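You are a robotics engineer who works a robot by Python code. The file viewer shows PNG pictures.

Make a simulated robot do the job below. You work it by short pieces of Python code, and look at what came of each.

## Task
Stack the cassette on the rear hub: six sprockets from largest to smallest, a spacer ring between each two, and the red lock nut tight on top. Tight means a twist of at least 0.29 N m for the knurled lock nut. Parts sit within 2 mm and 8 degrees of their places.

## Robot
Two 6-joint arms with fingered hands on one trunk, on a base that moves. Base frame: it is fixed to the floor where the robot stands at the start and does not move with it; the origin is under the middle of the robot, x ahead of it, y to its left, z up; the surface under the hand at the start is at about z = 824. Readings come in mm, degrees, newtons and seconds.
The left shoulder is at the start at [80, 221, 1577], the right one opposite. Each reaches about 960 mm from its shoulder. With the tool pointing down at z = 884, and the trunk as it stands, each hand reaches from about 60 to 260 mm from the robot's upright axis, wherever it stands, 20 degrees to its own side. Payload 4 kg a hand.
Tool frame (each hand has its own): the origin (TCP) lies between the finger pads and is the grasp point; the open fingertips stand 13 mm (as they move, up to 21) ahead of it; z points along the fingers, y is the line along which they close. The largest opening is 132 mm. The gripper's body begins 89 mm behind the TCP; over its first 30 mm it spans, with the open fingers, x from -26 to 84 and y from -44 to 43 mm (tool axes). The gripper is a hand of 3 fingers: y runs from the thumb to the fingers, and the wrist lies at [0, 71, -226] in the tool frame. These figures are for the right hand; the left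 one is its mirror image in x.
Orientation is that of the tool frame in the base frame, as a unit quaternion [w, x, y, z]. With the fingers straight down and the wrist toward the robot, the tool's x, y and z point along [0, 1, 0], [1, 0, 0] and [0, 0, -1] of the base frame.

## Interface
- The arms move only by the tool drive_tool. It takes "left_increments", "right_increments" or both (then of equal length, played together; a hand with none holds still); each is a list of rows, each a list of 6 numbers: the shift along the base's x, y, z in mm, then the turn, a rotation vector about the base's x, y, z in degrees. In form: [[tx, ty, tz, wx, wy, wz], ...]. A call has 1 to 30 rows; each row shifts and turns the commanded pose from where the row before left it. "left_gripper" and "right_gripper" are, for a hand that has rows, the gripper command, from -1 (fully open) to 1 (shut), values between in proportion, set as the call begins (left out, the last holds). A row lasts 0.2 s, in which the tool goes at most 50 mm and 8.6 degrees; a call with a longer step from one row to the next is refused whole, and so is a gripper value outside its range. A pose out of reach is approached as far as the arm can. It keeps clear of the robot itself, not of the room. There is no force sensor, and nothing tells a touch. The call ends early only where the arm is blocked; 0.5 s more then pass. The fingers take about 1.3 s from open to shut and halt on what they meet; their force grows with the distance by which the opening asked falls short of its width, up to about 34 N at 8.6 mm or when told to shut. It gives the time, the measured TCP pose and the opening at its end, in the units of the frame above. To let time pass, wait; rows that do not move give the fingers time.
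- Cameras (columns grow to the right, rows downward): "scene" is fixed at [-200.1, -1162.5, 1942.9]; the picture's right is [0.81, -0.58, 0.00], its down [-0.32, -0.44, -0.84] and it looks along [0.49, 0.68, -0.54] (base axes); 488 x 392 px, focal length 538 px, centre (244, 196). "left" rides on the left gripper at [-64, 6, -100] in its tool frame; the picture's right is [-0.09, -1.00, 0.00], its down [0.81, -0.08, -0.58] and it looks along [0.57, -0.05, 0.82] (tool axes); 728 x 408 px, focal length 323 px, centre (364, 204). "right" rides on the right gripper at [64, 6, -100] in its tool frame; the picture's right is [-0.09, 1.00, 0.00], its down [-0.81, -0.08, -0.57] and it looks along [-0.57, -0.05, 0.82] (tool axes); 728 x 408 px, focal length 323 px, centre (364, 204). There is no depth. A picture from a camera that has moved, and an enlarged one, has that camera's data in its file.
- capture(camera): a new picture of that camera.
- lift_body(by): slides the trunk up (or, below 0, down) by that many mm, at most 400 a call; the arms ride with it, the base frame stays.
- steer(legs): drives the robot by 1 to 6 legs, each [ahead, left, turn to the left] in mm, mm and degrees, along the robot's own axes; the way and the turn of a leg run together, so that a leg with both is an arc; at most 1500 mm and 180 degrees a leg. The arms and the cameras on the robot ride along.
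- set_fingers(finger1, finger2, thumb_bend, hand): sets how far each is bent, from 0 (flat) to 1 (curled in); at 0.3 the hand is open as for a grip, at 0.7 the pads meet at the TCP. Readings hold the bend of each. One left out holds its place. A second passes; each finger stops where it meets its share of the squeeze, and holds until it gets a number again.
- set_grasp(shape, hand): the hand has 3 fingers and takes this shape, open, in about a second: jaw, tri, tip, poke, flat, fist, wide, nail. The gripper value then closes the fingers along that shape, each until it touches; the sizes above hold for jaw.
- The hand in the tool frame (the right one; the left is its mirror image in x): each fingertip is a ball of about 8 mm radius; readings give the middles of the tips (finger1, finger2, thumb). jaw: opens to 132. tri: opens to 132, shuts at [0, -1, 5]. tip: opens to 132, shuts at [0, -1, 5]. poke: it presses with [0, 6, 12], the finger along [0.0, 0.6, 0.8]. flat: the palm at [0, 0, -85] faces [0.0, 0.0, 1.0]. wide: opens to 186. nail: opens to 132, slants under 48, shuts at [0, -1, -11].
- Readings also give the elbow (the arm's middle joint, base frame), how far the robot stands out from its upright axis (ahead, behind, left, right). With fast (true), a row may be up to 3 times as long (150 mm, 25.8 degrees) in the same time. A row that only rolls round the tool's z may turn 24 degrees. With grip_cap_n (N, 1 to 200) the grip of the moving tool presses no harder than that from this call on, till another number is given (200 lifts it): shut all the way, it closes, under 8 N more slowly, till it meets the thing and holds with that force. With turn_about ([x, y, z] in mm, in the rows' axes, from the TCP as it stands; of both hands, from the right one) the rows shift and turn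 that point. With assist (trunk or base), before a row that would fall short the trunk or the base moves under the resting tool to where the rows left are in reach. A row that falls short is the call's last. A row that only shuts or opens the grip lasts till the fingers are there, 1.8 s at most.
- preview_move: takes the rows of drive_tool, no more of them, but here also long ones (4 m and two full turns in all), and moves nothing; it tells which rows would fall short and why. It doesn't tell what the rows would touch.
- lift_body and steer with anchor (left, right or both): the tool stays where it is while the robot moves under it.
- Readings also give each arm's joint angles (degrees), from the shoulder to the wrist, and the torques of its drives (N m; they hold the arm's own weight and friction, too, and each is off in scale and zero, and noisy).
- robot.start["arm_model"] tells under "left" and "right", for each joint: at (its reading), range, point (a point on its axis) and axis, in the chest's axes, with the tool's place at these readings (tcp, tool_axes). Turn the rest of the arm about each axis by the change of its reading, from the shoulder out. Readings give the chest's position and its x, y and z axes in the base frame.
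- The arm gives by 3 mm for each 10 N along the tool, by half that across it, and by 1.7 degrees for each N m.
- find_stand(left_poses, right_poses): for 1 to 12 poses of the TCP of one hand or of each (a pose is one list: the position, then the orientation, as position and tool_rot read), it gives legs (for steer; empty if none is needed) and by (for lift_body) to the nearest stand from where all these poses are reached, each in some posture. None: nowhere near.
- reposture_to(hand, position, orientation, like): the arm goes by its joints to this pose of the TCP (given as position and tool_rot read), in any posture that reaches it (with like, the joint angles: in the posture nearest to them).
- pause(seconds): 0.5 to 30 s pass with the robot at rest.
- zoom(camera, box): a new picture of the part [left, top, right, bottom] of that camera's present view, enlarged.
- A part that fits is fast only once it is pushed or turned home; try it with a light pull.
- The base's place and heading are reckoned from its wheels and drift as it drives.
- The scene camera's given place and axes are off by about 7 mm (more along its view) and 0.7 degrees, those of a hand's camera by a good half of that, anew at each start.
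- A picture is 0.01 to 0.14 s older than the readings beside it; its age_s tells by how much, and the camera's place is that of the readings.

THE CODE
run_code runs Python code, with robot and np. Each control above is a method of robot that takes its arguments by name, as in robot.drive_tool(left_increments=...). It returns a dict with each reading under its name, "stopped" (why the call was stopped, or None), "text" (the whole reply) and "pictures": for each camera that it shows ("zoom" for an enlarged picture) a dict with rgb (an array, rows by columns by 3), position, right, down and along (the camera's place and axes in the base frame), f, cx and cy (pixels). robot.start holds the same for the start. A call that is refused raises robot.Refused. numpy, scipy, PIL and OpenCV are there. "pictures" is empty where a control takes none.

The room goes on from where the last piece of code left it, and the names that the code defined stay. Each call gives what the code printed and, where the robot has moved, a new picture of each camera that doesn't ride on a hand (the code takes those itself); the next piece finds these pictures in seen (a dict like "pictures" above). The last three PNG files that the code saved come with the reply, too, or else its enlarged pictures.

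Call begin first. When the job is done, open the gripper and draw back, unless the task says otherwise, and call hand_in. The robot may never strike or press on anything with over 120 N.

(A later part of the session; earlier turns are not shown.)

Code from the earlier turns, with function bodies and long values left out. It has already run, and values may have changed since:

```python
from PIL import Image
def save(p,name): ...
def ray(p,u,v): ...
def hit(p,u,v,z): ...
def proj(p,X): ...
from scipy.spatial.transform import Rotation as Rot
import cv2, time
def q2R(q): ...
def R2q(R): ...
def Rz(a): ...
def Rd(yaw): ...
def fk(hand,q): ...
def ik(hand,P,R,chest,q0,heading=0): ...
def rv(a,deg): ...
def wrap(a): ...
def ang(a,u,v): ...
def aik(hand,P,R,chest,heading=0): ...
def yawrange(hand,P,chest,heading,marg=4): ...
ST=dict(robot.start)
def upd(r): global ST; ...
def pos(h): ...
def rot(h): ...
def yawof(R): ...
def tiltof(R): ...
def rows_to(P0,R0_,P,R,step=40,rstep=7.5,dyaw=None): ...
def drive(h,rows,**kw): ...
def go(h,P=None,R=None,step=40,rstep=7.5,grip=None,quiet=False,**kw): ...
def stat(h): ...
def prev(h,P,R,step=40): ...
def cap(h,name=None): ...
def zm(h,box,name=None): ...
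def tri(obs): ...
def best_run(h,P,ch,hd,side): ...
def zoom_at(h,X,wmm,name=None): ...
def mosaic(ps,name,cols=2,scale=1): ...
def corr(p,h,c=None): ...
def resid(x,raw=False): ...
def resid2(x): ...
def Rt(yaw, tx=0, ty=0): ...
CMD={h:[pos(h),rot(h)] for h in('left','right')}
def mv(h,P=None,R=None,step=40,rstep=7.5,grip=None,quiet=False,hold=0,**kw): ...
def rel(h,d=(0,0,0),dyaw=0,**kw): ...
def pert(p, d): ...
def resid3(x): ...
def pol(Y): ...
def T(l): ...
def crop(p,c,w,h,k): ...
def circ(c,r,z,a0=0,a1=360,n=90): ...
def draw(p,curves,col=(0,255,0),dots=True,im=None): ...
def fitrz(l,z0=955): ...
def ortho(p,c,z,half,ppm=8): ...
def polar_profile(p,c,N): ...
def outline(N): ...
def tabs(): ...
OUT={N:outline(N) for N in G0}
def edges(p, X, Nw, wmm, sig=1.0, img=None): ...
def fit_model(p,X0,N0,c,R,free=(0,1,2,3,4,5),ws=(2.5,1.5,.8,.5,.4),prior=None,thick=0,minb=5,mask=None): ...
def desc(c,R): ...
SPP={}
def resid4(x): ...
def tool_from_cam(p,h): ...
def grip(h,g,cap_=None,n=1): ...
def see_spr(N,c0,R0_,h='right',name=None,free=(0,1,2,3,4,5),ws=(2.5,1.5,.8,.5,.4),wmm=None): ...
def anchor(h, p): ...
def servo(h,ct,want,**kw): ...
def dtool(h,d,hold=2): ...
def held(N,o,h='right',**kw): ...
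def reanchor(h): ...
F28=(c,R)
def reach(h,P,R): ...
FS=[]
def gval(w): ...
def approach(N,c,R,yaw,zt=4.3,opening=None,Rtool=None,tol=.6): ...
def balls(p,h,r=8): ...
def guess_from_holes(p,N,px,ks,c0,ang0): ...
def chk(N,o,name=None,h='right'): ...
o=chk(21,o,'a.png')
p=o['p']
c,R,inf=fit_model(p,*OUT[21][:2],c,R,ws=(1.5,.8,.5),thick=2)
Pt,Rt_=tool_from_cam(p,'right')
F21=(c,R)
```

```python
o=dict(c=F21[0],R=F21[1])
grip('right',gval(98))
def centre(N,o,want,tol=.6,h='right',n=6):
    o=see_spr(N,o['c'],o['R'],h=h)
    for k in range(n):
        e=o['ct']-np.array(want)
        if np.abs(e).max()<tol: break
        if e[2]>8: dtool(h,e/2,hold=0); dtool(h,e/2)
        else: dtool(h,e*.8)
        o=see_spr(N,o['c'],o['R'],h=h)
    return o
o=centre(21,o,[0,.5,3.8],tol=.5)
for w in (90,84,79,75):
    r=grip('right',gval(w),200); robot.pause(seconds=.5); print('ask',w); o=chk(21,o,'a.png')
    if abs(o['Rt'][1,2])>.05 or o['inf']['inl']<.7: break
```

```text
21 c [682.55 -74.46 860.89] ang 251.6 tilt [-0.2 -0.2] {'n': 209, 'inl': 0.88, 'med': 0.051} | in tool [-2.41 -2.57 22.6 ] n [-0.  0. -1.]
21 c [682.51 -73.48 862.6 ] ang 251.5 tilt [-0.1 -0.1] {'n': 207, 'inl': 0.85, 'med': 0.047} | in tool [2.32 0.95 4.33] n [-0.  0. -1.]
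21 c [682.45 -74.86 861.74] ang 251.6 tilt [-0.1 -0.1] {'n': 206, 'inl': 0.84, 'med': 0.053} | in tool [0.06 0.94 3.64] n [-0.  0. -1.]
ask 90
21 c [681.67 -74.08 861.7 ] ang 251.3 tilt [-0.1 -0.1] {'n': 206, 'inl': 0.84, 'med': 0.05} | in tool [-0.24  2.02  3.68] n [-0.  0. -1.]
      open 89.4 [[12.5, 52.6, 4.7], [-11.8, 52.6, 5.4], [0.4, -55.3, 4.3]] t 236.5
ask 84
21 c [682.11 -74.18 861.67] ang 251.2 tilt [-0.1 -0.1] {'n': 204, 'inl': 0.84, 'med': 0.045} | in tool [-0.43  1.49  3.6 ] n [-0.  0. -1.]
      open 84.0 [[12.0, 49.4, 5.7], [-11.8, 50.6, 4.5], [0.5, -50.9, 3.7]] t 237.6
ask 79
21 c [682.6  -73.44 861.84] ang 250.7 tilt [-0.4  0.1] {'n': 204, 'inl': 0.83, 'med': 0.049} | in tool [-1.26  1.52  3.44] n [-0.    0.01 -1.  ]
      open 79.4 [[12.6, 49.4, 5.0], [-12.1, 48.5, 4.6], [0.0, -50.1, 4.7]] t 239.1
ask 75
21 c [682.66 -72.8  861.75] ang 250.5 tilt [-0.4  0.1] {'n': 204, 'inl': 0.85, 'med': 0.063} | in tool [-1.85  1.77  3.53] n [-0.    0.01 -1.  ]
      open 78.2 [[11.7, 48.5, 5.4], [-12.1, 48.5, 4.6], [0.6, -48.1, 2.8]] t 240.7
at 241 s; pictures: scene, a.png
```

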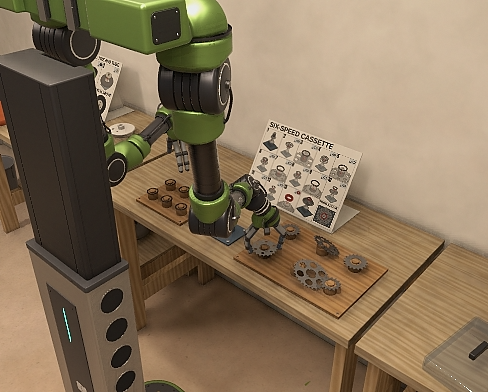

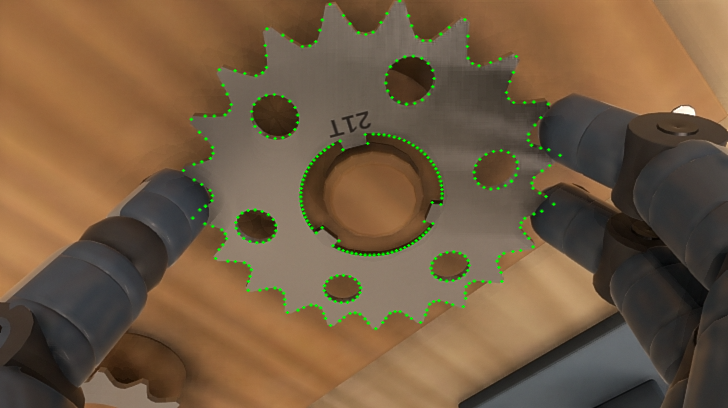

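```python
def okgrip(o,ref,tol=1.0): return o['inf']['inl']>.65 and np.abs(o['ct']-ref['ct']).max()<tol and np.abs(o['Rt'][:,2]-ref['Rt'][:,2]).max()<.035
ref=o
tests=[[[0,0,2,0,0,0],[0]*6], [[0,0,-2,0,0,0],[0,0,4,0,0,0],[0,0,-4,0,0,0],[0,0,2,0,0,0],[0]*6], [[0,0,10,0,0,0],[0,0,-10,0,0,0],[0]*6],[[0,0,16,0,0,0],[0,0,-16,0,0,0],[0]*6]]
for t_ in tests:
    drive('right',t_); o=chk(21,o,'a.png')
    if not okgrip(o,ref): print('moved'); break
```

```text
21 c [684.12 -72.77 863.54] ang 250.5 tilt [-0.4  0.4] {'n': 203, 'inl': 0.86, 'med': 0.055} | in tool [-1.9  1.8  3.7] n [-0.01  0.01 -1.  ]
      open 78.7 [[11.7, 48.5, 5.4], [-12.0, 48.7, 5.1], [0.7, -49.5, 3.4]] t 241.8
21 c [683.59 -71.16 863.43] ang 250.5 tilt [-0.4  0.3] {'n': 203, 'inl': 0.86, 'med': 0.056} | in tool [-1.96  1.83  3.71] n [-0.01  0.01 -1.  ]
      open 78.7 [[11.7, 48.5, 5.4], [-12.1, 47.3, 4.8], [0.7, -49.5, 3.4]] t 243.0
21 c [683.48 -70.9  863.6 ] ang 250.4 tilt [-0.1  0.8] {'n': 202, 'inl': 0.86, 'med': 0.053} | in tool [-1.82  1.81  3.66] n [-0.02  0.01 -1.  ]
      open 78.8 [[11.7, 48.5, 5.4], [-12.1, 47.3, 4.8], [0.7, -49.5, 3.4]] t 243.8
21 c [683.25 -71.85 863.91] ang 250.3 tilt [-0.3  0.4] {'n': 203, 'inl': 0.87, 'med': 0.052} | in tool [-2.    1.83  3.73] n [-0.01  0.01 -1.  ]
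      open 78.7 [[11.7, 48.5, 5.4], [-12.1, 47.3, 4.8], [0.7, -49.5, 3.4]] t 244.7
at 245 s; pictures: scene, a.png
```

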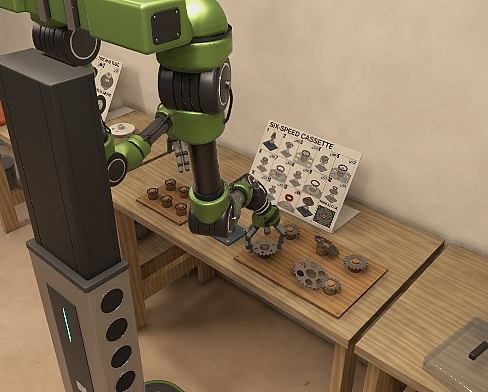

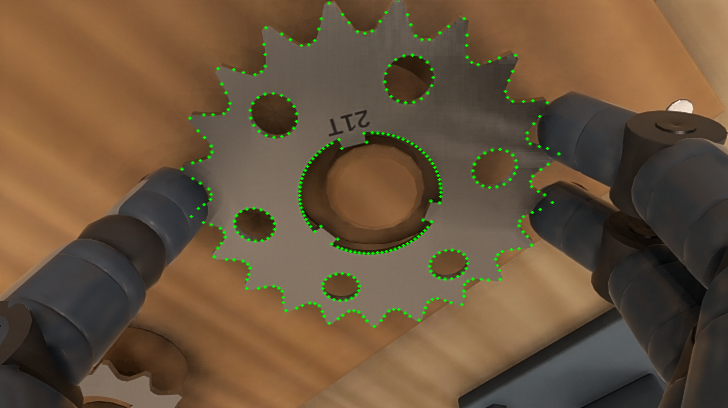

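```python
print(ST['right_joint torques'])
for d in (1.7,1,1,1,1):
    dtool('right',[0,0,d],hold=1); o=chk(21,o,'a.png'); print('      ',pos('right'),ST['right_joint torques'])
    if o['ct'][2]<2.0 or abs(o['Rt'][1,2])>.05: break
```

```text
[0.09, 11.91, -0.42, 3.56, -0.33, 0.25, 0.55]
21 c [683.75 -71.15 861.08] ang 250.4 tilt [-0.3  0.4] {'n': 203, 'inl': 0.85, 'med': 0.049} | in tool [-1.99  1.82  3.72] n [-0.01  0.01 -1.  ]
      open 78.7 [[11.7, 48.5, 5.4], [-12.1, 47.3, 4.8], [0.7, -49.5, 3.4]] t 245.3
       [684.5 -74.5 865.9] [0.44, 11.22, -0.35, 3.93, -0.33, 0.2, 0.43]
21 c [683.12 -71.88 862.38] ang 250.3 tilt [-0.4 -0.1] {'n': 203, 'inl': 0.84, 'med': 0.051} | in tool [-2.02  1.83  3.38] n [-0.    0.01 -1.  ]
      open 78.7 [[11.7, 48.5, 5.4], [-12.1, 47.3, 4.8], [-0.3, -47.9, 4.6]] t 246.1
       [684.2 -75.  865.4] [0.7, 10.63, -0.2, 2.65, -0.19, 0.35, 0.33]
21 c [683.17 -71.95 862.4 ] ang 250.4 tilt [-0.3 -0.2] {'n': 203, 'inl': 0.85, 'med': 0.047} | in tool [-1.98  1.89  3.34] n [-0.    0.01 -1.  ]
      open 78.7 [[11.7, 48.5, 5.4], [-11.5, 48.8, 5.0], [-0.3, -47.9, 4.6]] t 246.5
       [684.4 -75.  865.3] [0.04, 10.63, -0.15, 3.09, -0.21, 0.1, 0.41]
21 c [683.09 -72.13 862.36] ang 250.1 tilt [-0.2 -0.2] {'n': 203, 'inl': 0.86, 'med': 0.054} | in tool [-2.3   1.71  2.95] n [-0.    0.01 -1.  ]
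      open 78.4 [[12.6, 47.2, 5.0], [-12.2, 47.6, 5.1], [-0.2, -49.1, 4.5]] t 247.3
       [684.  -75.4 864.9] [-0.7, 8.31, -1.08, 2.16, 0.09, 0.03, 0.43]
21 c [683.69 -71.78 863.22] ang 250.1 tilt [-0.2 -0.2] {'n': 202, 'inl': 0.84, 'med': 0.052} | in tool [-2.3   1.9   2.53] n [-0.  0. -1.]
      open 78.4 [[11.9, 47.9, 5.0], [-11.8, 48.6, 4.9], [-0.2, -49.1, 4.5]] t 247.9
       [683.3 -75.9 865. ] [-0.9, 9.11, -0.1, 2.18, 0.07, 0.18, 0.43]
at 248 s; pictures: scene, a.png
```

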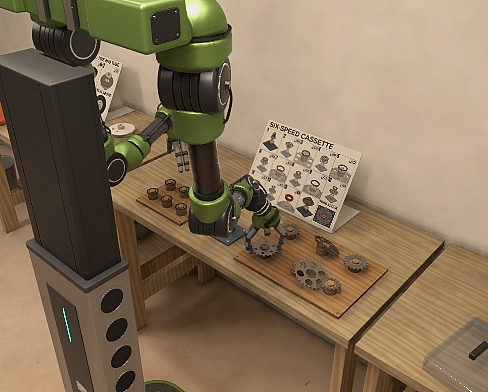

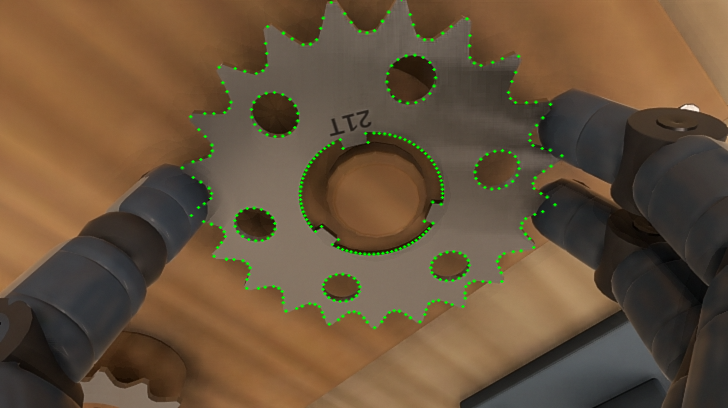

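```python
dtool('right',[0,0,-3],hold=1); grip('right',gval(100)); reanchor('right')
o=see_spr(21,o['c'],o['R']); SPP[21]=np.r_[o['c'][:2],862,np.degrees(np.arctan2(o['R'][1,0],o['R'][0,0]))%360]
rel('right',[0,0,70],step=20)
c,R=F28; R=R@np.diag([1,-1,-1.]) if R[2,2]<0 else R; F28=(c,R); n=R[:,2]; print(desc(c,R),n)
def Rplane(n,yaw):
    z=-np.array(n); y=np.array([np.cos(np.radians(yaw)),np.sin(np.radians(yaw)),0]); y[2]=-(y[:2]@z[:2])/z[2]; y/=np.linalg.norm(y); return np.c_[np.cross(y,z),y,z]
for yaw in (-10,10,23,40,60,150,160,170,180,190,203):
    Rtl=Rplane(n,yaw); P=c+n*4
    tips=[P+Rtl@t for t in np.array([[12,74,5],[-12,74,5],[0,-75,4]])]
    print(yaw,reach('right',P,Rtl),reach('right',P+[0,0,60],Rtl),np.round(tips).tolist())
```

```text
21 c [683.7  -73.71 862.31] ang 249.7 tilt [-0.1 -0.2] {'n': 207, 'inl': 0.86, 'med': 0.053} | in tool [-2.24  1.85  4.46] n [-0.  0. -1.]
right t 251.2 cmd [683.98 -76.14 936.87] yaw 150.0 err [ 1.02  0.64 -2.07] [ 0.47 -0.13  0.  ] open 98.0 q [ -28.    4.    0.   85.  -38.  -76. -105.]
c [ 724.33 -253.88  854.89] ang 189.0 tilt [  7.8 -18.8] [ 0.14 -0.33  0.93]
-10 [] [(array([  16.,   27.,    0.,   44.,   21., -121.,    4.]), -6)] [[798.0, -255.0, 843.0], [793.0, -277.0, 836.0], [652.0, -241.0, 870.0]]
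10 [] [(array([  13.,   26.,    0.,   47.,    8., -121.,  -17.]), -6)] [[795.0, -230.0, 852.0], [798.0, -252.0, 844.0], [651.0, -267.0, 861.0]]
23 [] [(array([  12.,   25.,    0.,   50.,    0., -119.,  -30.]), -4)] [[788.0, -214.0, 858.0], [797.0, -235.0, 850.0], [655.0, -283.0, 855.0]]
40 [(array([  10.,   29.,    0.,   33.,   -8., -100.,  -45.]), 15)] [(array([  10.,   22.,    0.,   56.,   -9., -115.,  -47.]), 0)] [[773.0, -198.0, 866.0], [788.0, -215.0, 858.0], [667.0, -302.0, 846.0]]
60 [(array([  8.,  23.,   0.,  46., -15., -95., -61.]), 20)] [(array([   8.,   18.,    0.,   64.,  -16., -108.,  -65.]), 7)] [[750.0, -186.0, 874.0], [771.0, -196.0, 867.0], [688.0, -317.0, 838.0]]
150 [(array([  11.,    4.,    0.,   72.,   -5.,  -51., -140.]), 32)] [(array([  11.,    2.,    0.,   85.,   -4.,  -62., -141.]), 31)] [[656.0, -228.0, 873.0], [669.0, -208.0, 878.0], [787.0, -290.0, 833.0]]
160 [(array([  12.,    3.,    0.,   73.,    3.,  -48., -155.]), 17)] [(array([  12.,    1.,    0.,   86.,    3.,  -58., -154.]), 18)] [[652.0, -240.0, 869.0], [662.0, -218.0, 875.0], [793.0, -279.0, 836.0]]
170 [(array([  14.,    3.,    0.,   73.,   13.,  -45., -171.]), 1)] [(array([  14.,    0.,    0.,   86.,   11.,  -56., -168.]), 4)] [[650.0, -252.0, 865.0], [655.0, -230.0, 872.0], [797.0, -267.0, 840.0]]
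180 [(array([ 16.,   3.,   0.,  72.,  24., -45., 172.]), 0)] [(array([ 16.,   0.,   0.,  85.,  20., -55., 177.]), -5)] [[650.0, -265.0, 861.0], [652.0, -242.0, 869.0], [799.0, -254.0, 844.0]]
190 [(array([ 18.,   4.,   0.,  70.,  34., -47., 155.]), 17)] [(array([ 18.,   1.,   0.,  84.,  30., -56., 162.]), 10)] [[653.0, -278.0, 856.0], [650.0, -255.0, 864.0], [798.0, -241.0, 849.0]]
203 [(array([ 20.,   5.,   0.,  67.,  45., -53., 135.]), 37)] [(array([ 20.,   2.,   0.,  82.,  40., -61., 144.]), 28)] [[660.0, -293.0, 850.0], [652.0, -272.0, 858.0], [793.0, -225.0, 855.0]]
at 251 s; pictures: scene, 497_zoom.png
```

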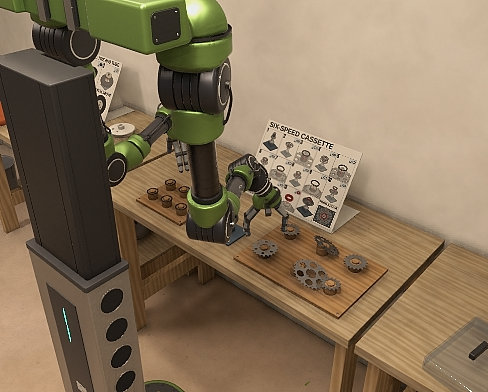

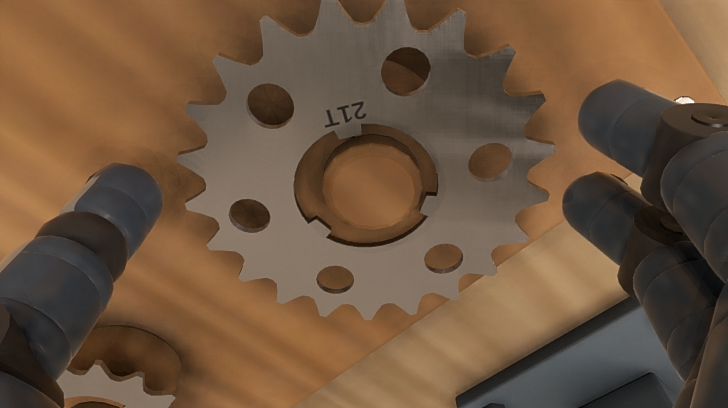

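```python
def path_rows(h,wps,step=30,rstep=7):
    P,R=CMD[h]; rows=[]
    for P2,R2 in wps:
        rows+=rows_to(P,R,P2,R2,step,rstep); P,R=np.array(P2,float),R2
    return rows
def path_ok(h,wps,verbose=True):
    P,R=CMD[h]; worst=999; ch=np.array(ST['chest position']); wq=None
    for P2,R2 in wps:
        w=Rot.from_matrix(R2@R.T).as_rotvec()
        for s_ in np.linspace(0,1,8)[1:]:
            o_=[(m,q) for q,m in aik(h,P+(np.array(P2)-P)*s_,Rot.from_rotvec(w*s_).as_matrix()@R,ch,12) if q[5]<0]
            m,q=o_[0] if o_ else (-99,None)
            if m<worst: worst,wq=m,q
        P,R=np.array(P2,float),R2
    if verbose: print('worst margin',round(worst,1),None if wq is None else wq.round())
    return worst
c,R=F28; n=R[:,2]; RG=Rplane(n,48)
wps=[([725,-255,935],Rd(110)),(c+n*50,Rplane(n,80)),(c+n*38,RG)]
if path_ok('right',wps)>2:
    grip('right',-1)
    for P_,R_ in wps: mv('right',P_,R_,step=30)
    o=see_spr(28,c,R,name='a.png',ws=(4,2.5,1.5,.8,.5))
    z=zm('scene',[270,220,370,300],'b.png')
```

```text
worst margin 9.0 [  10.   23.    0.   50.  -12. -106.  -54.]
right t 253.9 cmd [ 725. -255.  935.] yaw 110.0 err [ 0.9  1.9 -1.3] [ 0.13 -0.09  0.04] open 131.2 q [ -4.   4.   0.  84. -40. -86. -92.]
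right t 255.7 cmd [ 731.16 -270.28  901.63] yaw 80.0 err [-1.36  0.18 -0.03] [ 0.06 -0.13 -0.15] open 131.2 q [  9.  14.   0.  67. -20. -95. -81.]
right t 257.6 cmd [ 729.52 -266.34  890.41] yaw 48.0 err [ 1.68 -0.36 -2.21] [-0.1  -0.04 -0.19] open 131.2 q [  10.   23.    0.   51.  -12. -106.  -54.]
28 c [ 725.75 -250.73  855.97] ang 189.0 tilt [  7.7 -18.7] {'n': 245, 'inl': 0.99, 'med': 0.042} | in tool [ 1.25  2.71 36.64] n [-0.  0. -1.]
at 258 s; pictures: scene, a.png, b.png
```

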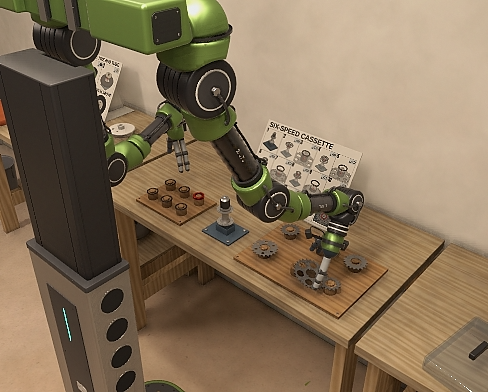

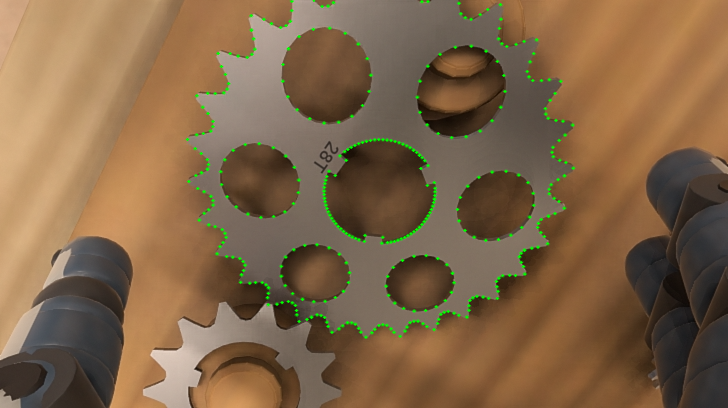

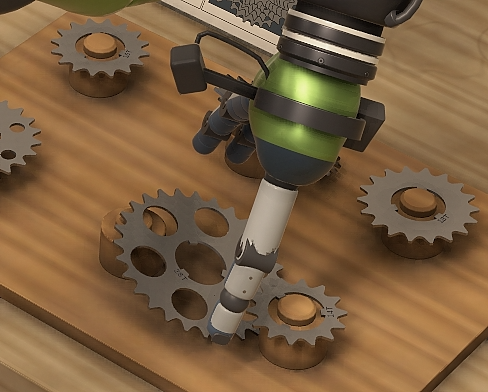

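```python
dtool('right',o['ct']-[0,1.5,20]); 
o=centre(28,o,[0,1.5,3.7],tol=.55,n=8)
def close_steps(N,o,ws,need=3.0,h='right'):
    for w in ws:
        grip(h,gval(w),200); upd(robot.pause(seconds=.5)); print('ask',w); o=chk(N,o,'a.png',h=h)
        if max(abs(o['Rt'][1,2]),abs(o['Rt'][0,2]))>.05 or o['inf']['inl']<.65: print('TIPPED'); break
        if ST[h+'_opening']-w>need: break
    return o
if np.abs(o['ct']-[0,1.5,3.7]).max()<.9:
    o=close_steps(28,o,(122,116,111,107,103.5))
```

```text
28 c [ 726.51 -252.19  855.08] ang 189.0 tilt [  7.9 -18.8] {'n': 250, 'inl': 0.98, 'med': 0.043} | in tool [-0.71  0.9  19.2 ] n [ 0.  0. -1.]
28 c [ 725.33 -252.07  855.3 ] ang 189.1 tilt [  7.8 -18.6] {'n': 246, 'inl': 1.0, 'med': 0.047} | in tool [-0.37  1.    3.73] n [-0.  0. -1.]
ask 122
28 c [ 726.1  -252.    855.34] ang 187.8 tilt [  7.2 -18.7] {'n': 244, 'inl': 1.0, 'med': 0.045} | in tool [-0.93  1.74  3.63] n [ 0.01 -0.01 -1.  ]
      open 119.8 [[11.6, 65.5, 6.3], [-11.8, 65.4, 5.6], [0.0, -66.1, 4.9]] t 261.7
ask 116
28 c [ 726.1  -252.04  855.27] ang 187.7 tilt [  7.3 -18.7] {'n': 246, 'inl': 0.99, 'med': 0.046} | in tool [-0.98  1.89  3.61] n [ 0.   -0.01 -1.  ]
      open 116.7 [[11.7, 65.5, 5.4], [-12.0, 66.1, 4.7], [-0.3, -68.0, 4.5]] t 263.0
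ask 111
28 c [ 725.75 -252.05  855.37] ang 187.9 tilt [  7.5 -18.6] {'n': 243, 'inl': 0.98, 'med': 0.049} | in tool [-0.86  1.47  3.49] n [ 0. -0. -1.]
      open 112.5 [[12.2, 63.0, 6.3], [-11.9, 63.4, 5.3], [-0.3, -64.2, 5.5]] t 264.6
ask 107
28 c [ 725.89 -252.13  856.18] ang 187.7 tilt [  7.4 -18.7] {'n': 242, 'inl': 0.99, 'med': 0.038} | in tool [-0.77  1.59  3.47] n [ 0.   -0.01 -1.  ]
      open 110.9 [[12.1, 62.0, 4.9], [-12.6, 63.0, 5.7], [-0.3, -62.7, 5.9]] t 265.9
at 266 s; pictures: scene, a.png
```

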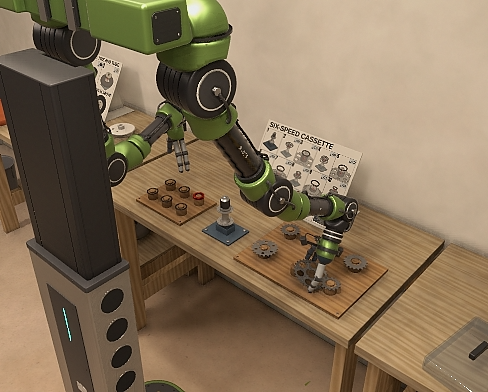

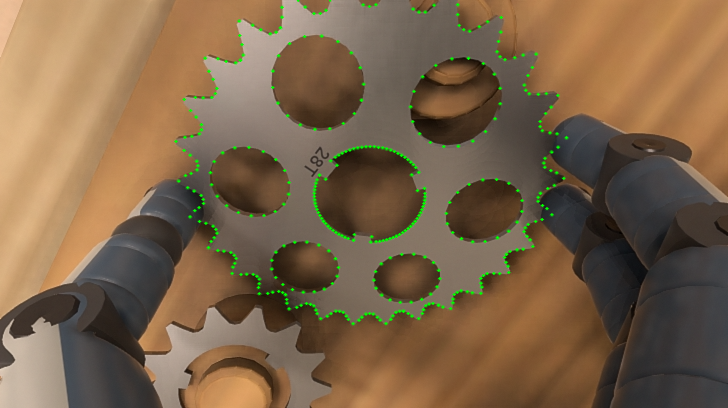

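```python
def smooth_rows(P0,R0c,P,R,v=20,w=5):
    d=np.array(P,float)-P0; rvv=Rot.from_matrix(R@R0c.T).as_rotvec(degrees=True)
    n=int(max(2,np.ceil(1.5*np.linalg.norm(d)/v),np.ceil(1.5*np.linalg.norm(rvv)/w),np.ceil(np.sqrt(6*np.linalg.norm(d)/4.))))
    s=np.linspace(0,1,n+1); s=3*s**2-2*s**3
    return [list(map(float,np.r_[d,rvv]*k)) for k in np.diff(s)]
def sm(h,P=None,R=None,v=20,w=5,hold=1,quiet=False):
    P0,R0c=CMD[h]; P=P0 if P is None else np.array(P,float); R=R0c if R is None else R
    r=drive(h,smooth_rows(P0,R0c,P,R,v,w)+[[0.]*6]*hold); CMD[h]=[P.copy(),R.copy()]
    e=pos(h)-P; er=Rot.from_matrix(rot(h)@R.T).as_rotvec(degrees=True)
    bad=r.get('stopped') or np.linalg.norm(e)>7 or np.linalg.norm(er)>2.5 or 'short' in r['text']
    if not quiet or bad: print(h,'t',ST['t'],'cmd',P,'yaw %.1f'%yawof(R),'err',e,er,'open',ST[h+'_opening'],'q',np.array(ST[h+'_joint angles']).round())
    if bad: print(r['text'][:400]); raise RuntimeError('move off target')
    return r
reanchor('right'); ref=o
for k in range(2):
    dtool('right',[0,0,-2],hold=1); o=chk(28,o,'a.png')
    assert okgrip(o,ref)
upd(robot.pause(seconds=2)); o=chk(28,o); assert okgrip(o,ref)
up=np.array([0,0,1.])-n*n[2]; up/=np.linalg.norm(up)
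sm('right',CMD['right'][0]+up*18+n*2,v=6); o=chk(28,o,'a.png'); print(okgrip(o,ref))
```

```text
28 c [ 726.31 -253.4   857.51] ang 188.0 tilt [  8.5 -19.6] {'n': 238, 'inl': 0.99, 'med': 0.038} | in tool [-0.74  1.53  3.73] n [-0.02 -0.01 -1.  ]
      open 110.9 [[12.1, 62.0, 4.9], [-12.6, 63.0, 5.7], [-0.3, -62.7, 5.9]] t 266.6
28 c [ 725.53 -253.39  860.3 ] ang 191.2 tilt [ 11.7 -21.4] {'n': 112, 'inl': 0.38, 'med': 0.357} | in tool [-0.19  2.84  2.32] n [-0.09  0.01 -1.  ]
      open 109.2 [[12.0, 64.2, 4.1], [-11.7, 61.0, 5.5], [0.3, -65.4, 4.1]] t 267.5
Traceback (most recent call last):
  File "code52", line 18, in <module>
    assert okgrip(o,ref)
           ~~~~~~^^^^^^^
AssertionError
at 268 s; pictures: scene, a.png
```

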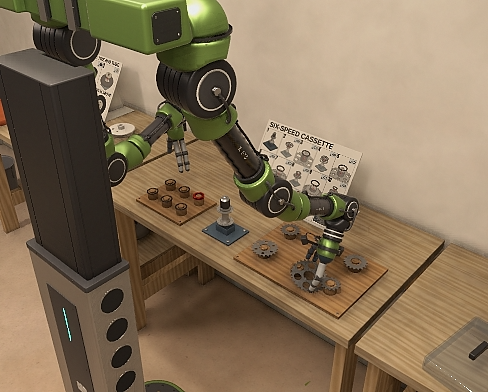

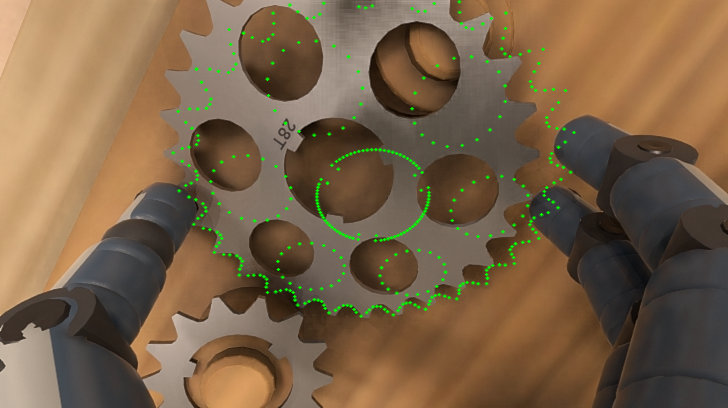

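```python
p=o['p']
c,R=guess_from_holes(p,28,np.array([(225,155),(281,249),(384,265),(458,189),(415,69),(280,52)],float),[0,1,2,3,4,5],[722,-245,860],188)
c,R,inf=fit_model(p,*OUT[28][:2],c,R,ws=(1.5,.8,.5),thick=2); print(desc(c,R),R[:,2],inf)
Pt,Rt_=tool_from_cam(p,'right'); ct=Rt_.T@(c-Pt); Rtt=Rt_.T@R; print('tool',Pt,'in tool',ct,Rtt[:,2])
o=dict(p=p,c=c,R=R,ct=ct,Rt=Rtt,inf=inf)
def contacts(o,h='right'):
    for t in ST[h+'_fingertips']:
        d=o['Rt'].T@(np.array(t)-o['ct']); print('   tip r %.1f ang %.1f height %.1f'%(np.hypot(d[0],d[1]),np.degrees(np.arctan2(d[1],d[0])),d[2]))
contacts(o)
im=draw(p,[c+OUT[28][0]@R.T]); im=draw(p,balls(p,'right'),(255,0,0),im=im); Image.fromarray(im).save('a.png')
z=zm('scene',[275,235,355,299],'b.png')
```

```text
cost 0.4832624094335058
c [ 712.64 -255.14  855.42] ang 186.6 tilt [ -2.8 -20.3] [-0.05 -0.35  0.93] {'n': 241, 'inl': 0.96, 'med': 0.052}
tool [ 723.83 -256.12  862.08] in tool [ 6.73 -7.75  8.07] [ 0.12 -0.14 -0.98]
   tip r 72.0 ang -135.8 height -5.8
   tip r 70.6 ang -154.8 height -9.5
   tip r 57.0 ang 47.4 height 11.4
at 268 s; pictures: a.png, b.png
```

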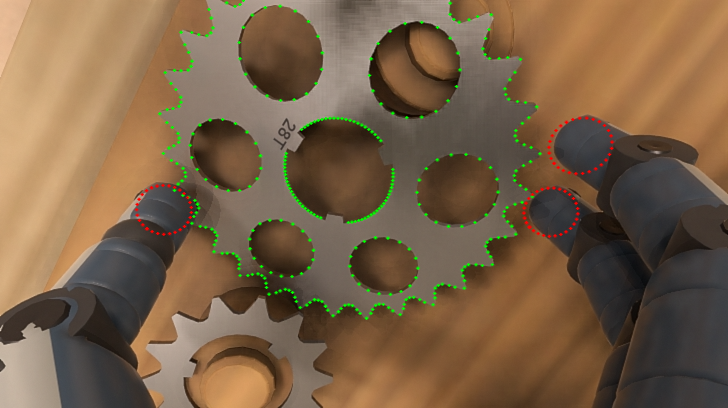

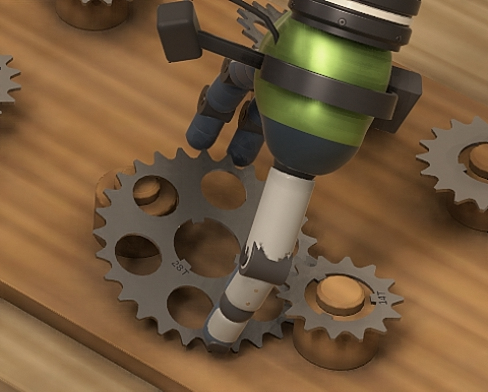

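```python
F28=(o['c'],o['R'])
dtool('right',[0,0,-10],hold=0); dtool('right',[0,0,-15],hold=0); grip('right',-1); dtool('right',[0,0,-15])
def rect_tool(p,P,R,x,y0,y1,z0=-60,z1=20,ppm=7):
    ys=np.arange(y0,y1,1/ppm); zs=np.arange(z0,z1,1/ppm); Y,Z=np.meshgrid(ys,zs)
    U=proj(p,P+np.stack([np.full_like(Y,x),Y,Z],-1)@R.T)-.5
    im=cv2.remap(p['rgb'],U[...,0].astype('f4'),U[...,1].astype('f4'),cv2.INTER_CUBIC)
    for y in range(int(np.ceil(y0/10)*10),int(y1),10):
        cv2.line(im,(int((y-y0)*ppm),0),(int((y-y0)*ppm),im.shape[0]),(0,160,0),1); cv2.putText(im,str(y),(int((y-y0)*ppm)+2,12),0,.4,(0,0,0))
    for z in range(z0,z1,10):
        cv2.line(im,(0,int((z-z0)*ppm)),(im.shape[1],int((z-z0)*ppm)),(0,160,0),1); cv2.putText(im,str(z),(2,int((z-z0)*ppm)-2),0,.4,(0,0,0))
    return im
Pr=np.array([710.1,-78.6,1061.]); Rr=Rd(190)
rows=[]
for k,yc in zip(range(4),(70,65,52,45)):
    rows+=[rect_tool(FS[k],Pr,Rr,0,-yc-27,-yc+27),rect_tool(FS[k],Pr,Rr,-12,yc-27,yc+27)]
mosaic([r[:,:378] for r in rows],'a.png',4)
```

```text
at 271 s; pictures: scene, a.png
```

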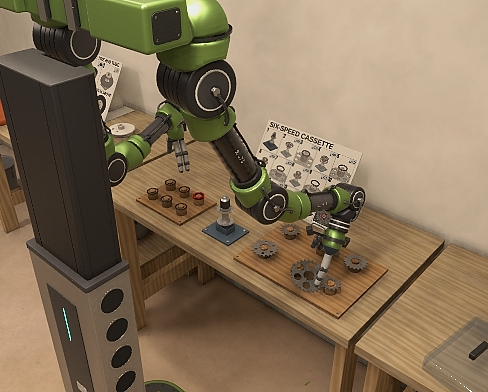

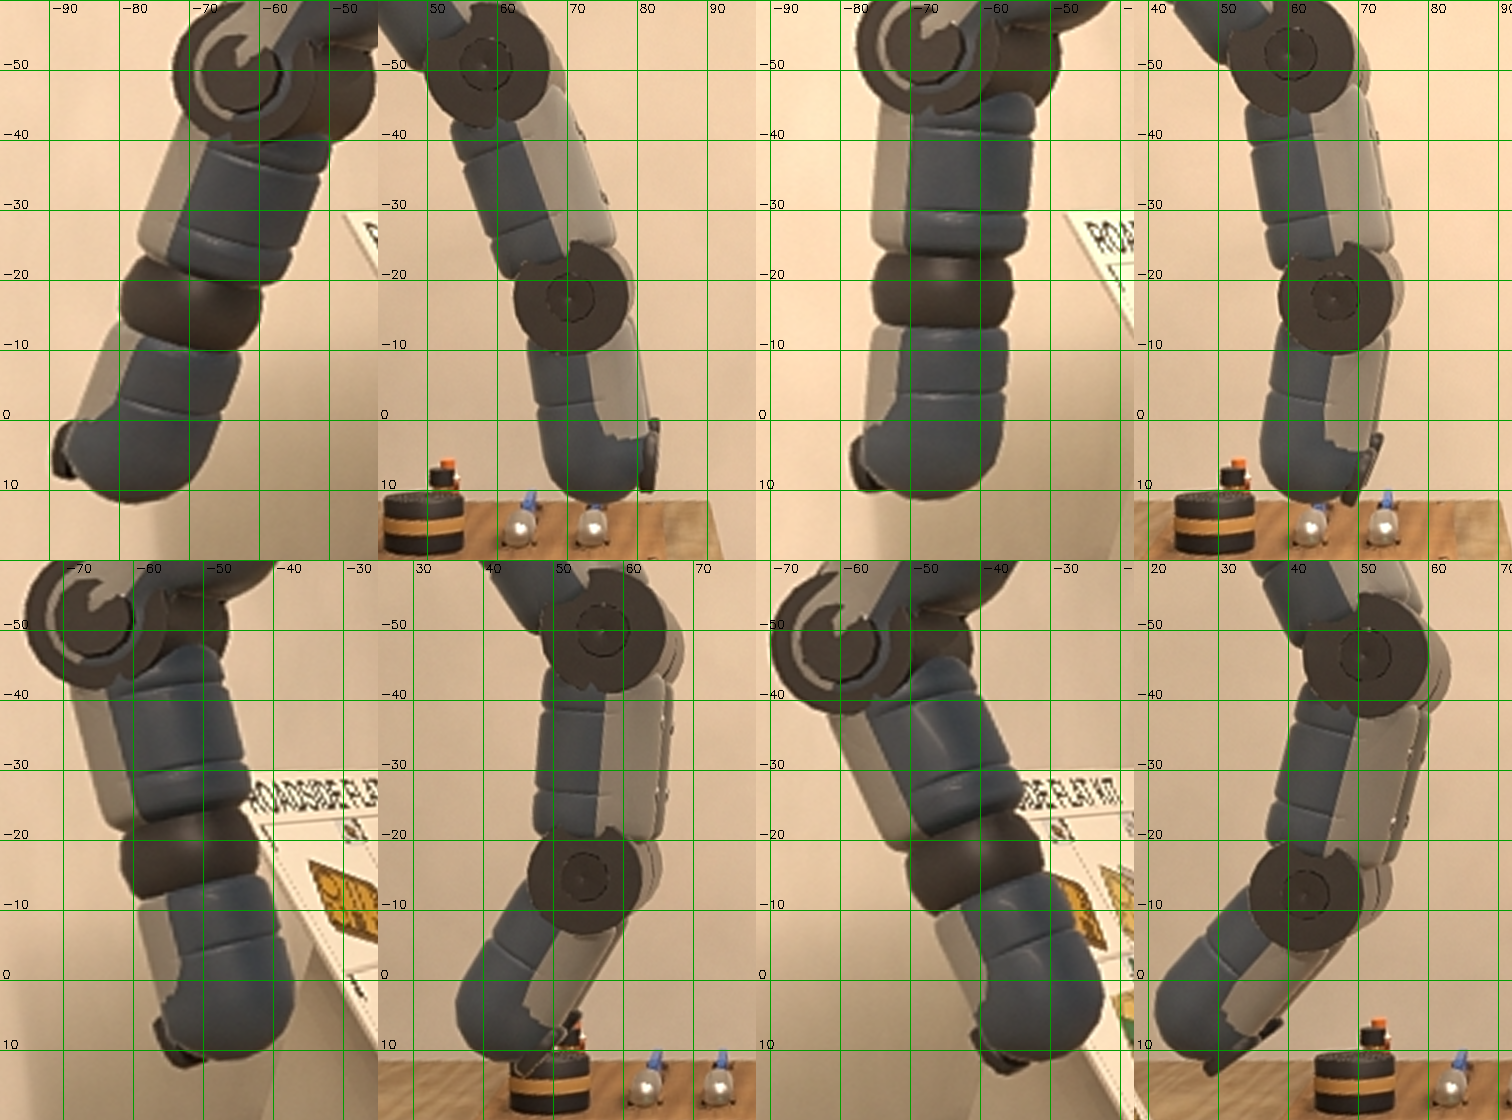

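```python
reanchor('right')
n=F28[1][:,2]
wps=[(CMD['right'][0]+[0,0,10],Rplane(n,80)),([720,-240,935],Rd(110)),([690,-90,935],Rd(150))]
path_ok('right',wps)
for P_,R_ in wps: mv('right',P_,R_,step=30,quiet=True)
c=SPP[21]; mv('right',[c[0],c[1],890],Rd(150),grip=gval(100),hold=3)
o=centre(21,dict(c=c[:3],R=Rz(c[3])),[0,1.3,3.0],tol=.5,n=8)
o=close_steps(21,o,(90,84,79,75,70),need=99); contacts(o)
```

```text
worst margin 8.0 [  10.   20.    0.   58.  -14. -107.  -58.]
right t 277.4 cmd [683.7  -73.71 890.  ] yaw 150.0 err [-1.3  -2.39 -0.6 ] [ 0.21 -0.14 -0.1 ] open 99.1 q [-28.   6.   0.  75. -40. -70. -99.]
21 c [684.42 -73.04 861.43] ang 249.7 tilt [-0.1 -0.2] {'n': 207, 'inl': 0.84, 'med': 0.055} | in tool [-1.83  1.25 26.81] n [-0.  0. -1.]
21 c [684.57 -72.99 862.25] ang 249.9 tilt [-0.2 -0.1] {'n': 206, 'inl': 0.86, 'med': 0.05} | in tool [1.22 1.54 1.2 ] n [-0.  0. -1.]
21 c [683.04 -72.97 862.39] ang 249.8 tilt [-0.1 -0.2] {'n': 206, 'inl': 0.84, 'med': 0.052} | in tool [1.05 0.96 2.45] n [-0.  0. -1.]
21 c [683.89 -72.15 863.98] ang 249.8 tilt [-0.2 -0.2] {'n': 206, 'inl': 0.86, 'med': 0.048} | in tool [-0.32  1.12  3.14] n [-0.  0. -1.]
ask 90
21 c [683.68 -71.14 863.95] ang 248.1 tilt [-0.2 -0.2] {'n': 205, 'inl': 0.84, 'med': 0.051} | in tool [-1.26  1.91  3.17] n [-0.  0. -1.]
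      open 90.2 [[12.0, 52.8, 4.7], [-11.6, 54.1, 4.9], [0.3, -55.3, 3.8]] t 281.8
ask 84
21 c [683.95 -71.06 863.92] ang 248.2 tilt [-0.2 -0.2] {'n': 203, 'inl': 0.85, 'med': 0.047} | in tool [-1.53  1.65  3.2 ] n [-0.  0. -1.]
      open 84.9 [[12.1, 50.5, 4.4], [-12.4, 49.6, 5.4], [-0.1, -51.1, 3.9]] t 283.2
ask 79
21 c [683.81 -70.81 863.98] ang 248.2 tilt [-0.4 -0.1] {'n': 201, 'inl': 0.86, 'med': 0.047} | in tool [-1.92  1.87  3.02] n [-0.  0. -1.]
      open 80.0 [[12.6, 47.7, 4.8], [-11.6, 48.8, 5.0], [-0.4, -49.1, 4.1]] t 284.8
ask 75
21 c [683.37 -73.34 862.18] ang 248.3 tilt [-0.5 -0.1] {'n': 201, 'inl': 0.82, 'med': 0.049} | in tool [-2.25  2.14  2.84] n [ 0.    0.01 -1.  ]
      open 78.0 [[12.6, 47.7, 4.8], [-11.6, 48.8, 5.0], [0.9, -48.2, 4.5]] t 286.1
ask 70
21 c [683.22 -73.26 862.24] ang 248.3 tilt [-0.8 -0.2] {'n': 203, 'inl': 0.84, 'med': 0.059} | in tool [-2.59  2.61  2.64] n [ 0.01  0.01 -1.  ]
      open 77.0 [[12.6, 47.7, 4.8], [-11.6, 48.8, 5.0], [-0.2, -47.0, 3.0]] t 287.5
   tip r 47.6 ang -79.8 height -1.6
   tip r 47.1 ang -109.4 height -1.9
   tip r 49.7 ang 78.8 height -0.8
at 288 s; pictures: scene, a.png
```

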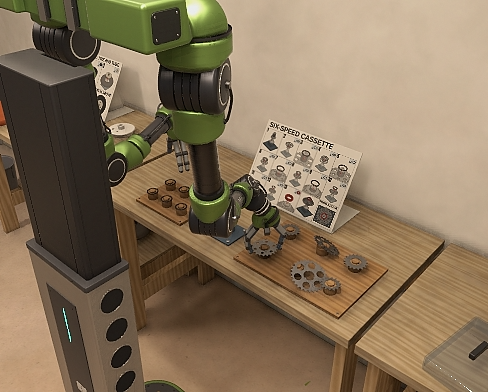

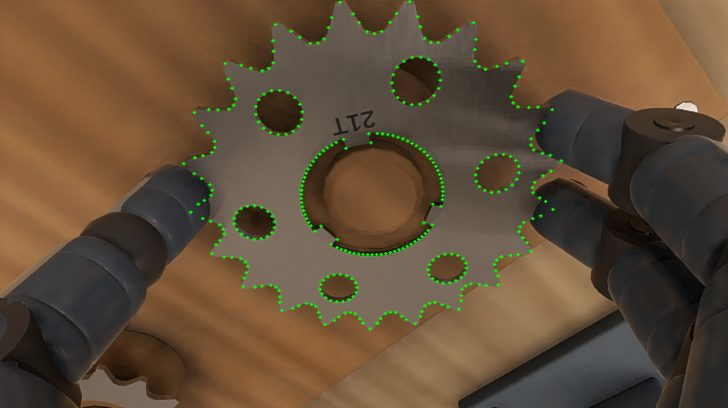

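```python
def tq(h='right',n=5):
    T_=[]
    for i in range(n):
        upd(robot.capture(camera='scene')); T_.append(ST[h+'_joint torques'])
    return np.mean(T_,0)
print(tq())
tot=0
for d in (1,1,1,1,1,1,1):
    dtool('right',[0,0,d],hold=1); tot+=d; o=held(21,o,name='a.png'); print('   push',tot,ST['right_opening'],pos('right'),tq(n=2))
    if o['ct'][2]<0.3 or abs(o['Rt'][1,2])>.05 or abs(o['ct'][0])>4.5: break
```

```text
[-1.22 12.18 -0.02  4.54  0.11  0.88  0.7 ]
21 c [685.39 -67.73 859.56] ang 250.4 tilt [-1.4 -1.4] {'n': 62, 'inl': 0.48, 'med': 0.207} | in tool [-5.08  2.34  5.68] n [ 0.03  0.01 -1.  ]
   push 1 75.1 [684.3 -73.1 863.5] [-0.7  11.35 -0.32  2.85 -0.2   0.26  0.48]
at 289 s; pictures: scene, a.png
```

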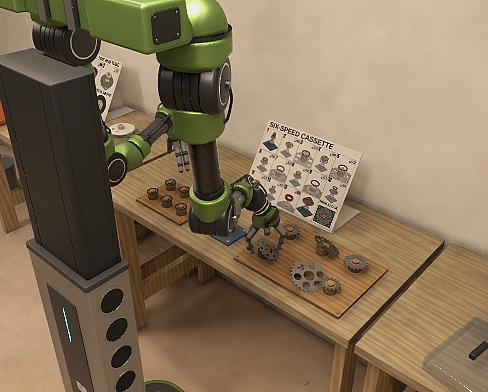

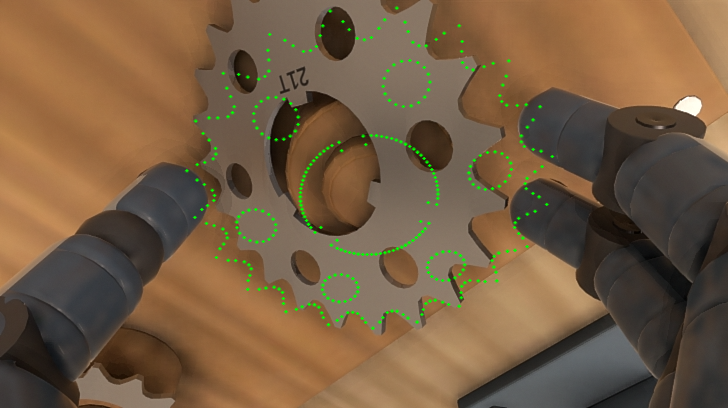

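```python
def refit(N,p,px,ks,c0,a0,h='right'):
    c,R=guess_from_holes(p,N,np.array(px,float),ks,c0,a0)
    c,R,inf=fit_model(p,*OUT[N][:2],c,R,ws=(1.5,.8,.5),thick=2)
    Pt,Rt_=tool_from_cam(p,h); ct=Rt_.T@(c-Pt); Rtt=Rt_.T@R; print(desc(c,R),inf,'tool',Pt,'in tool',ct,Rtt[:,2])
    return dict(p=p,c=c,R=R,ct=ct,Rt=Rtt,inf=inf)
o=refit(21,o['p'],[(243,71),(238,181),(305,267),(399,267),(430,146),(335,33)],[0,1,2,3,4,5],[683,-74,865],248)
print(ST['right_fingertips'],ST['right_bend']); contacts(o)
im=draw(o['p'],[o['c']+OUT[21][0]@o['R'].T]); im=draw(o['p'],balls(o['p'],'right'),(255,0,0),im=im); Image.fromarray(im).save('a.png')
z=zm('scene',[225,218,305,282],'b.png')
```

```text
cost 0.6329715502950721
c [689.65 -83.46 861.44] ang 251.9 tilt [ 22.7 -25.2] {'n': 179, 'inl': 0.88, 'med': 0.05} tool [684.85 -73.32 865.21] in tool [ 6.39 -9.24  3.74] [ 0.18 -0.56 -0.81]
[[11.7, 44.1, 6.1], [-11.9, 43.7, 6.0], [0.2, -47.3, 4.4]] [0.48, 0.48, 0.47]
   tip r 43.8 ang -96.1 height -31.0
   tip r 43.9 ang -126.9 height -34.9
   tip r 33.1 ang 86.7 height 19.8
at 289 s; pictures: a.png, b.png
```

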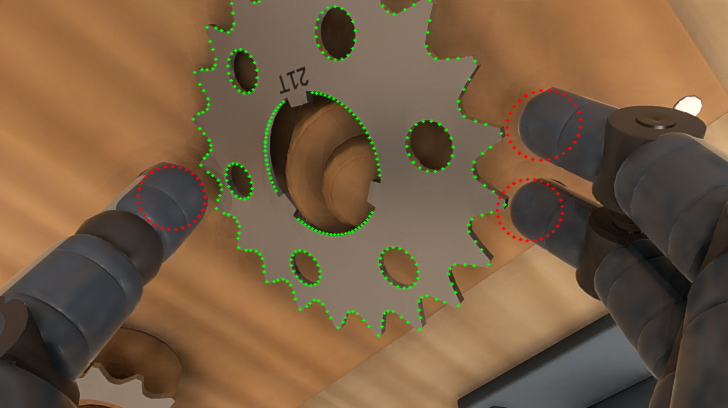

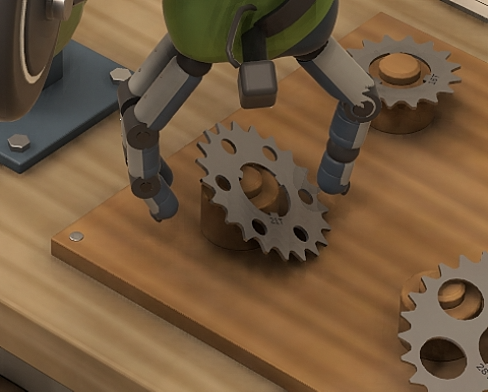

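```python
F21=(o['c'],o['R'])
grip('right',gval(95)); reanchor('right'); rel('right',[0,0,80],step=15)
def sf(h,f=None,t=None,f2=None,show=True):
    kw={}
    if f is not None: kw['finger1']=float(f); kw['finger2']=float(f if f2 is None else f2)
    if t is not None: kw['thumb_bend']=float(t)
    r=upd(robot.set_fingers(hand=h,**kw))
    if show: print('sf',f,t,'->',ST[h+'_bend'],ST[h+'_fingertips'],ST[h+'_opening'],ST['t'])
    return r
ims=[]
for f,t in [(.28,.36),(.31,.38),(.32,.39),(.33,.40),(.335,.405),(.34,.41),(.38,.46),(.42,.50),(.45,.55),(.2,.55),(0.0,.55),(.3,0)]:
    sf('right',f,t)
print(ST['text'][:1500])
```

```text
right t 291.4 cmd [684.57 -73.6  944.73] yaw 150.0 err [-1.77 -1.2   0.17] [ 0.21 -0.14 -0.1 ] open 95.5 q [ -28.    4.    0.   87.  -38.  -78. -105.]
sf 0.28 0.36 -> [0.28, 0.28, 0.36] [[11.9, 76.0, 5.0], [-11.3, 76.3, 4.5], [1.0, -64.8, 4.2]] 126.7 292.5
sf 0.31 0.38 -> [0.31, 0.31, 0.38] [[11.9, 72.6, 4.9], [-11.3, 72.3, 6.1], [-0.2, -62.6, 4.1]] 119.4 293.4
sf 0.32 0.39 -> [0.32, 0.32, 0.39] [[11.7, 69.7, 5.8], [-12.6, 69.8, 5.8], [-0.3, -61.0, 3.9]] 116.4 294.3
sf 0.33 0.4 -> [0.33, 0.33, 0.4] [[12.7, 68.2, 6.2], [-12.3, 69.0, 6.0], [0.6, -58.7, 3.6]] 113.9 295.2
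sf 0.335 0.405 -> [0.33, 0.33, 0.4] [[12.7, 68.2, 6.2], [-12.3, 69.0, 6.0], [0.6, -58.7, 3.6]] 113.9 296.1
sf 0.34 0.41 -> [0.34, 0.34, 0.41] [[11.9, 67.6, 5.3], [-12.8, 66.5, 5.2], [0.4, -57.4, 3.2]] 109.8 297.0
sf 0.38 0.46 -> [0.38, 0.38, 0.46] [[11.9, 60.9, 6.2], [-12.0, 59.8, 5.7], [0.1, -48.5, 4.1]] 95.3 297.9
sf 0.42 0.5 -> [0.42, 0.42, 0.5] [[11.8, 54.0, 6.4], [-11.6, 54.9, 4.8], [-0.5, -42.4, 4.3]] 82.1 298.8
sf 0.45 0.55 -> [0.45, 0.45, 0.55] [[11.5, 50.9, 4.8], [-12.4, 48.7, 5.3], [0.3, -34.8, 4.1]] 69.8 299.7
sf 0.2 0.55 -> [0.22, 0.23, 0.55] [[12.5, 83.3, 0.9], [-11.5, 80.7, 1.0], [0.3, -34.8, 4.1]] 103.2 300.9
sf 0.0 0.55 -> [0.01, 0.0, 0.55] [[12.6, 103.3, -13.3], [-12.0, 102.7, -12.5], [0.3, -34.8, 4.1]] 124.0 301.8
sf 0.3 0 -> [0.3, 0.3, 0.06] [[12.1, 74.1, 5.0], [-12.2, 74.6, 5.2], [-0.5, -101.1, -13.2]] 162.2 303.1
t: 303.1
left_position: [599.7, 330.7, 1041.1]
left_tool_rot: [0.0, 0.996, -0.087, 0.002]
left_opening: 131.2
left_shape: jaw
left_bend: [0.3, 0.3, 0.3]
left_fingertips: [[-11.6, 73.1, 4.7], [12.2, 72.2, 4.7], [0.0, -74.4, 3.9]]
left_joint angles: [7.6, 2.3, 0.0, 104.7, -34.0, -85.2, -123.3]
left_joint torques: [0.56, 10.19, -0.31, 7.26, -0.31, 0.21, 0.11]
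left_elbow: [265.1, 145.3, 1204.4]
right_position: [683.0, -74.4, 946.3]
right_tool_rot: [0.002, -0.499, 0.866, 0.001]
right_opening: 162.2
right_shape: fingers
right_bend: [0.3, 0.3, 0.06]
right_fingertips: [[12.1, 74.1, 5.0], [-12.2, 74.6, 5.2], [-0.5, -101.1, -13.2]]
right_joint angles: [-28.1, 3.9, 0.0, 86.8, -38.2, -77.7, -105.5]
right_joint torques: [-0.09, 9.91, -0.3, 3.67, -0.31, 0.24, 0.36]
right_elbow: [358.1, -262.6, 1203.7]
trunk travel left (down, up): [-830.0, 10.0]
robot x, y, heading: [184.4, -104.6, 12.0]
stands out: [584.0, 290.0, 422.0, 317.0]
chest position: [187.7, -103.5, 1576.9]
chest axes: [[0.9781, 0.2082, -0.0019], [-0.2082, 0.9781, -0.0005], [0.0018, 0.0009, 1.0]]
at 303 s; pictures: scene
```

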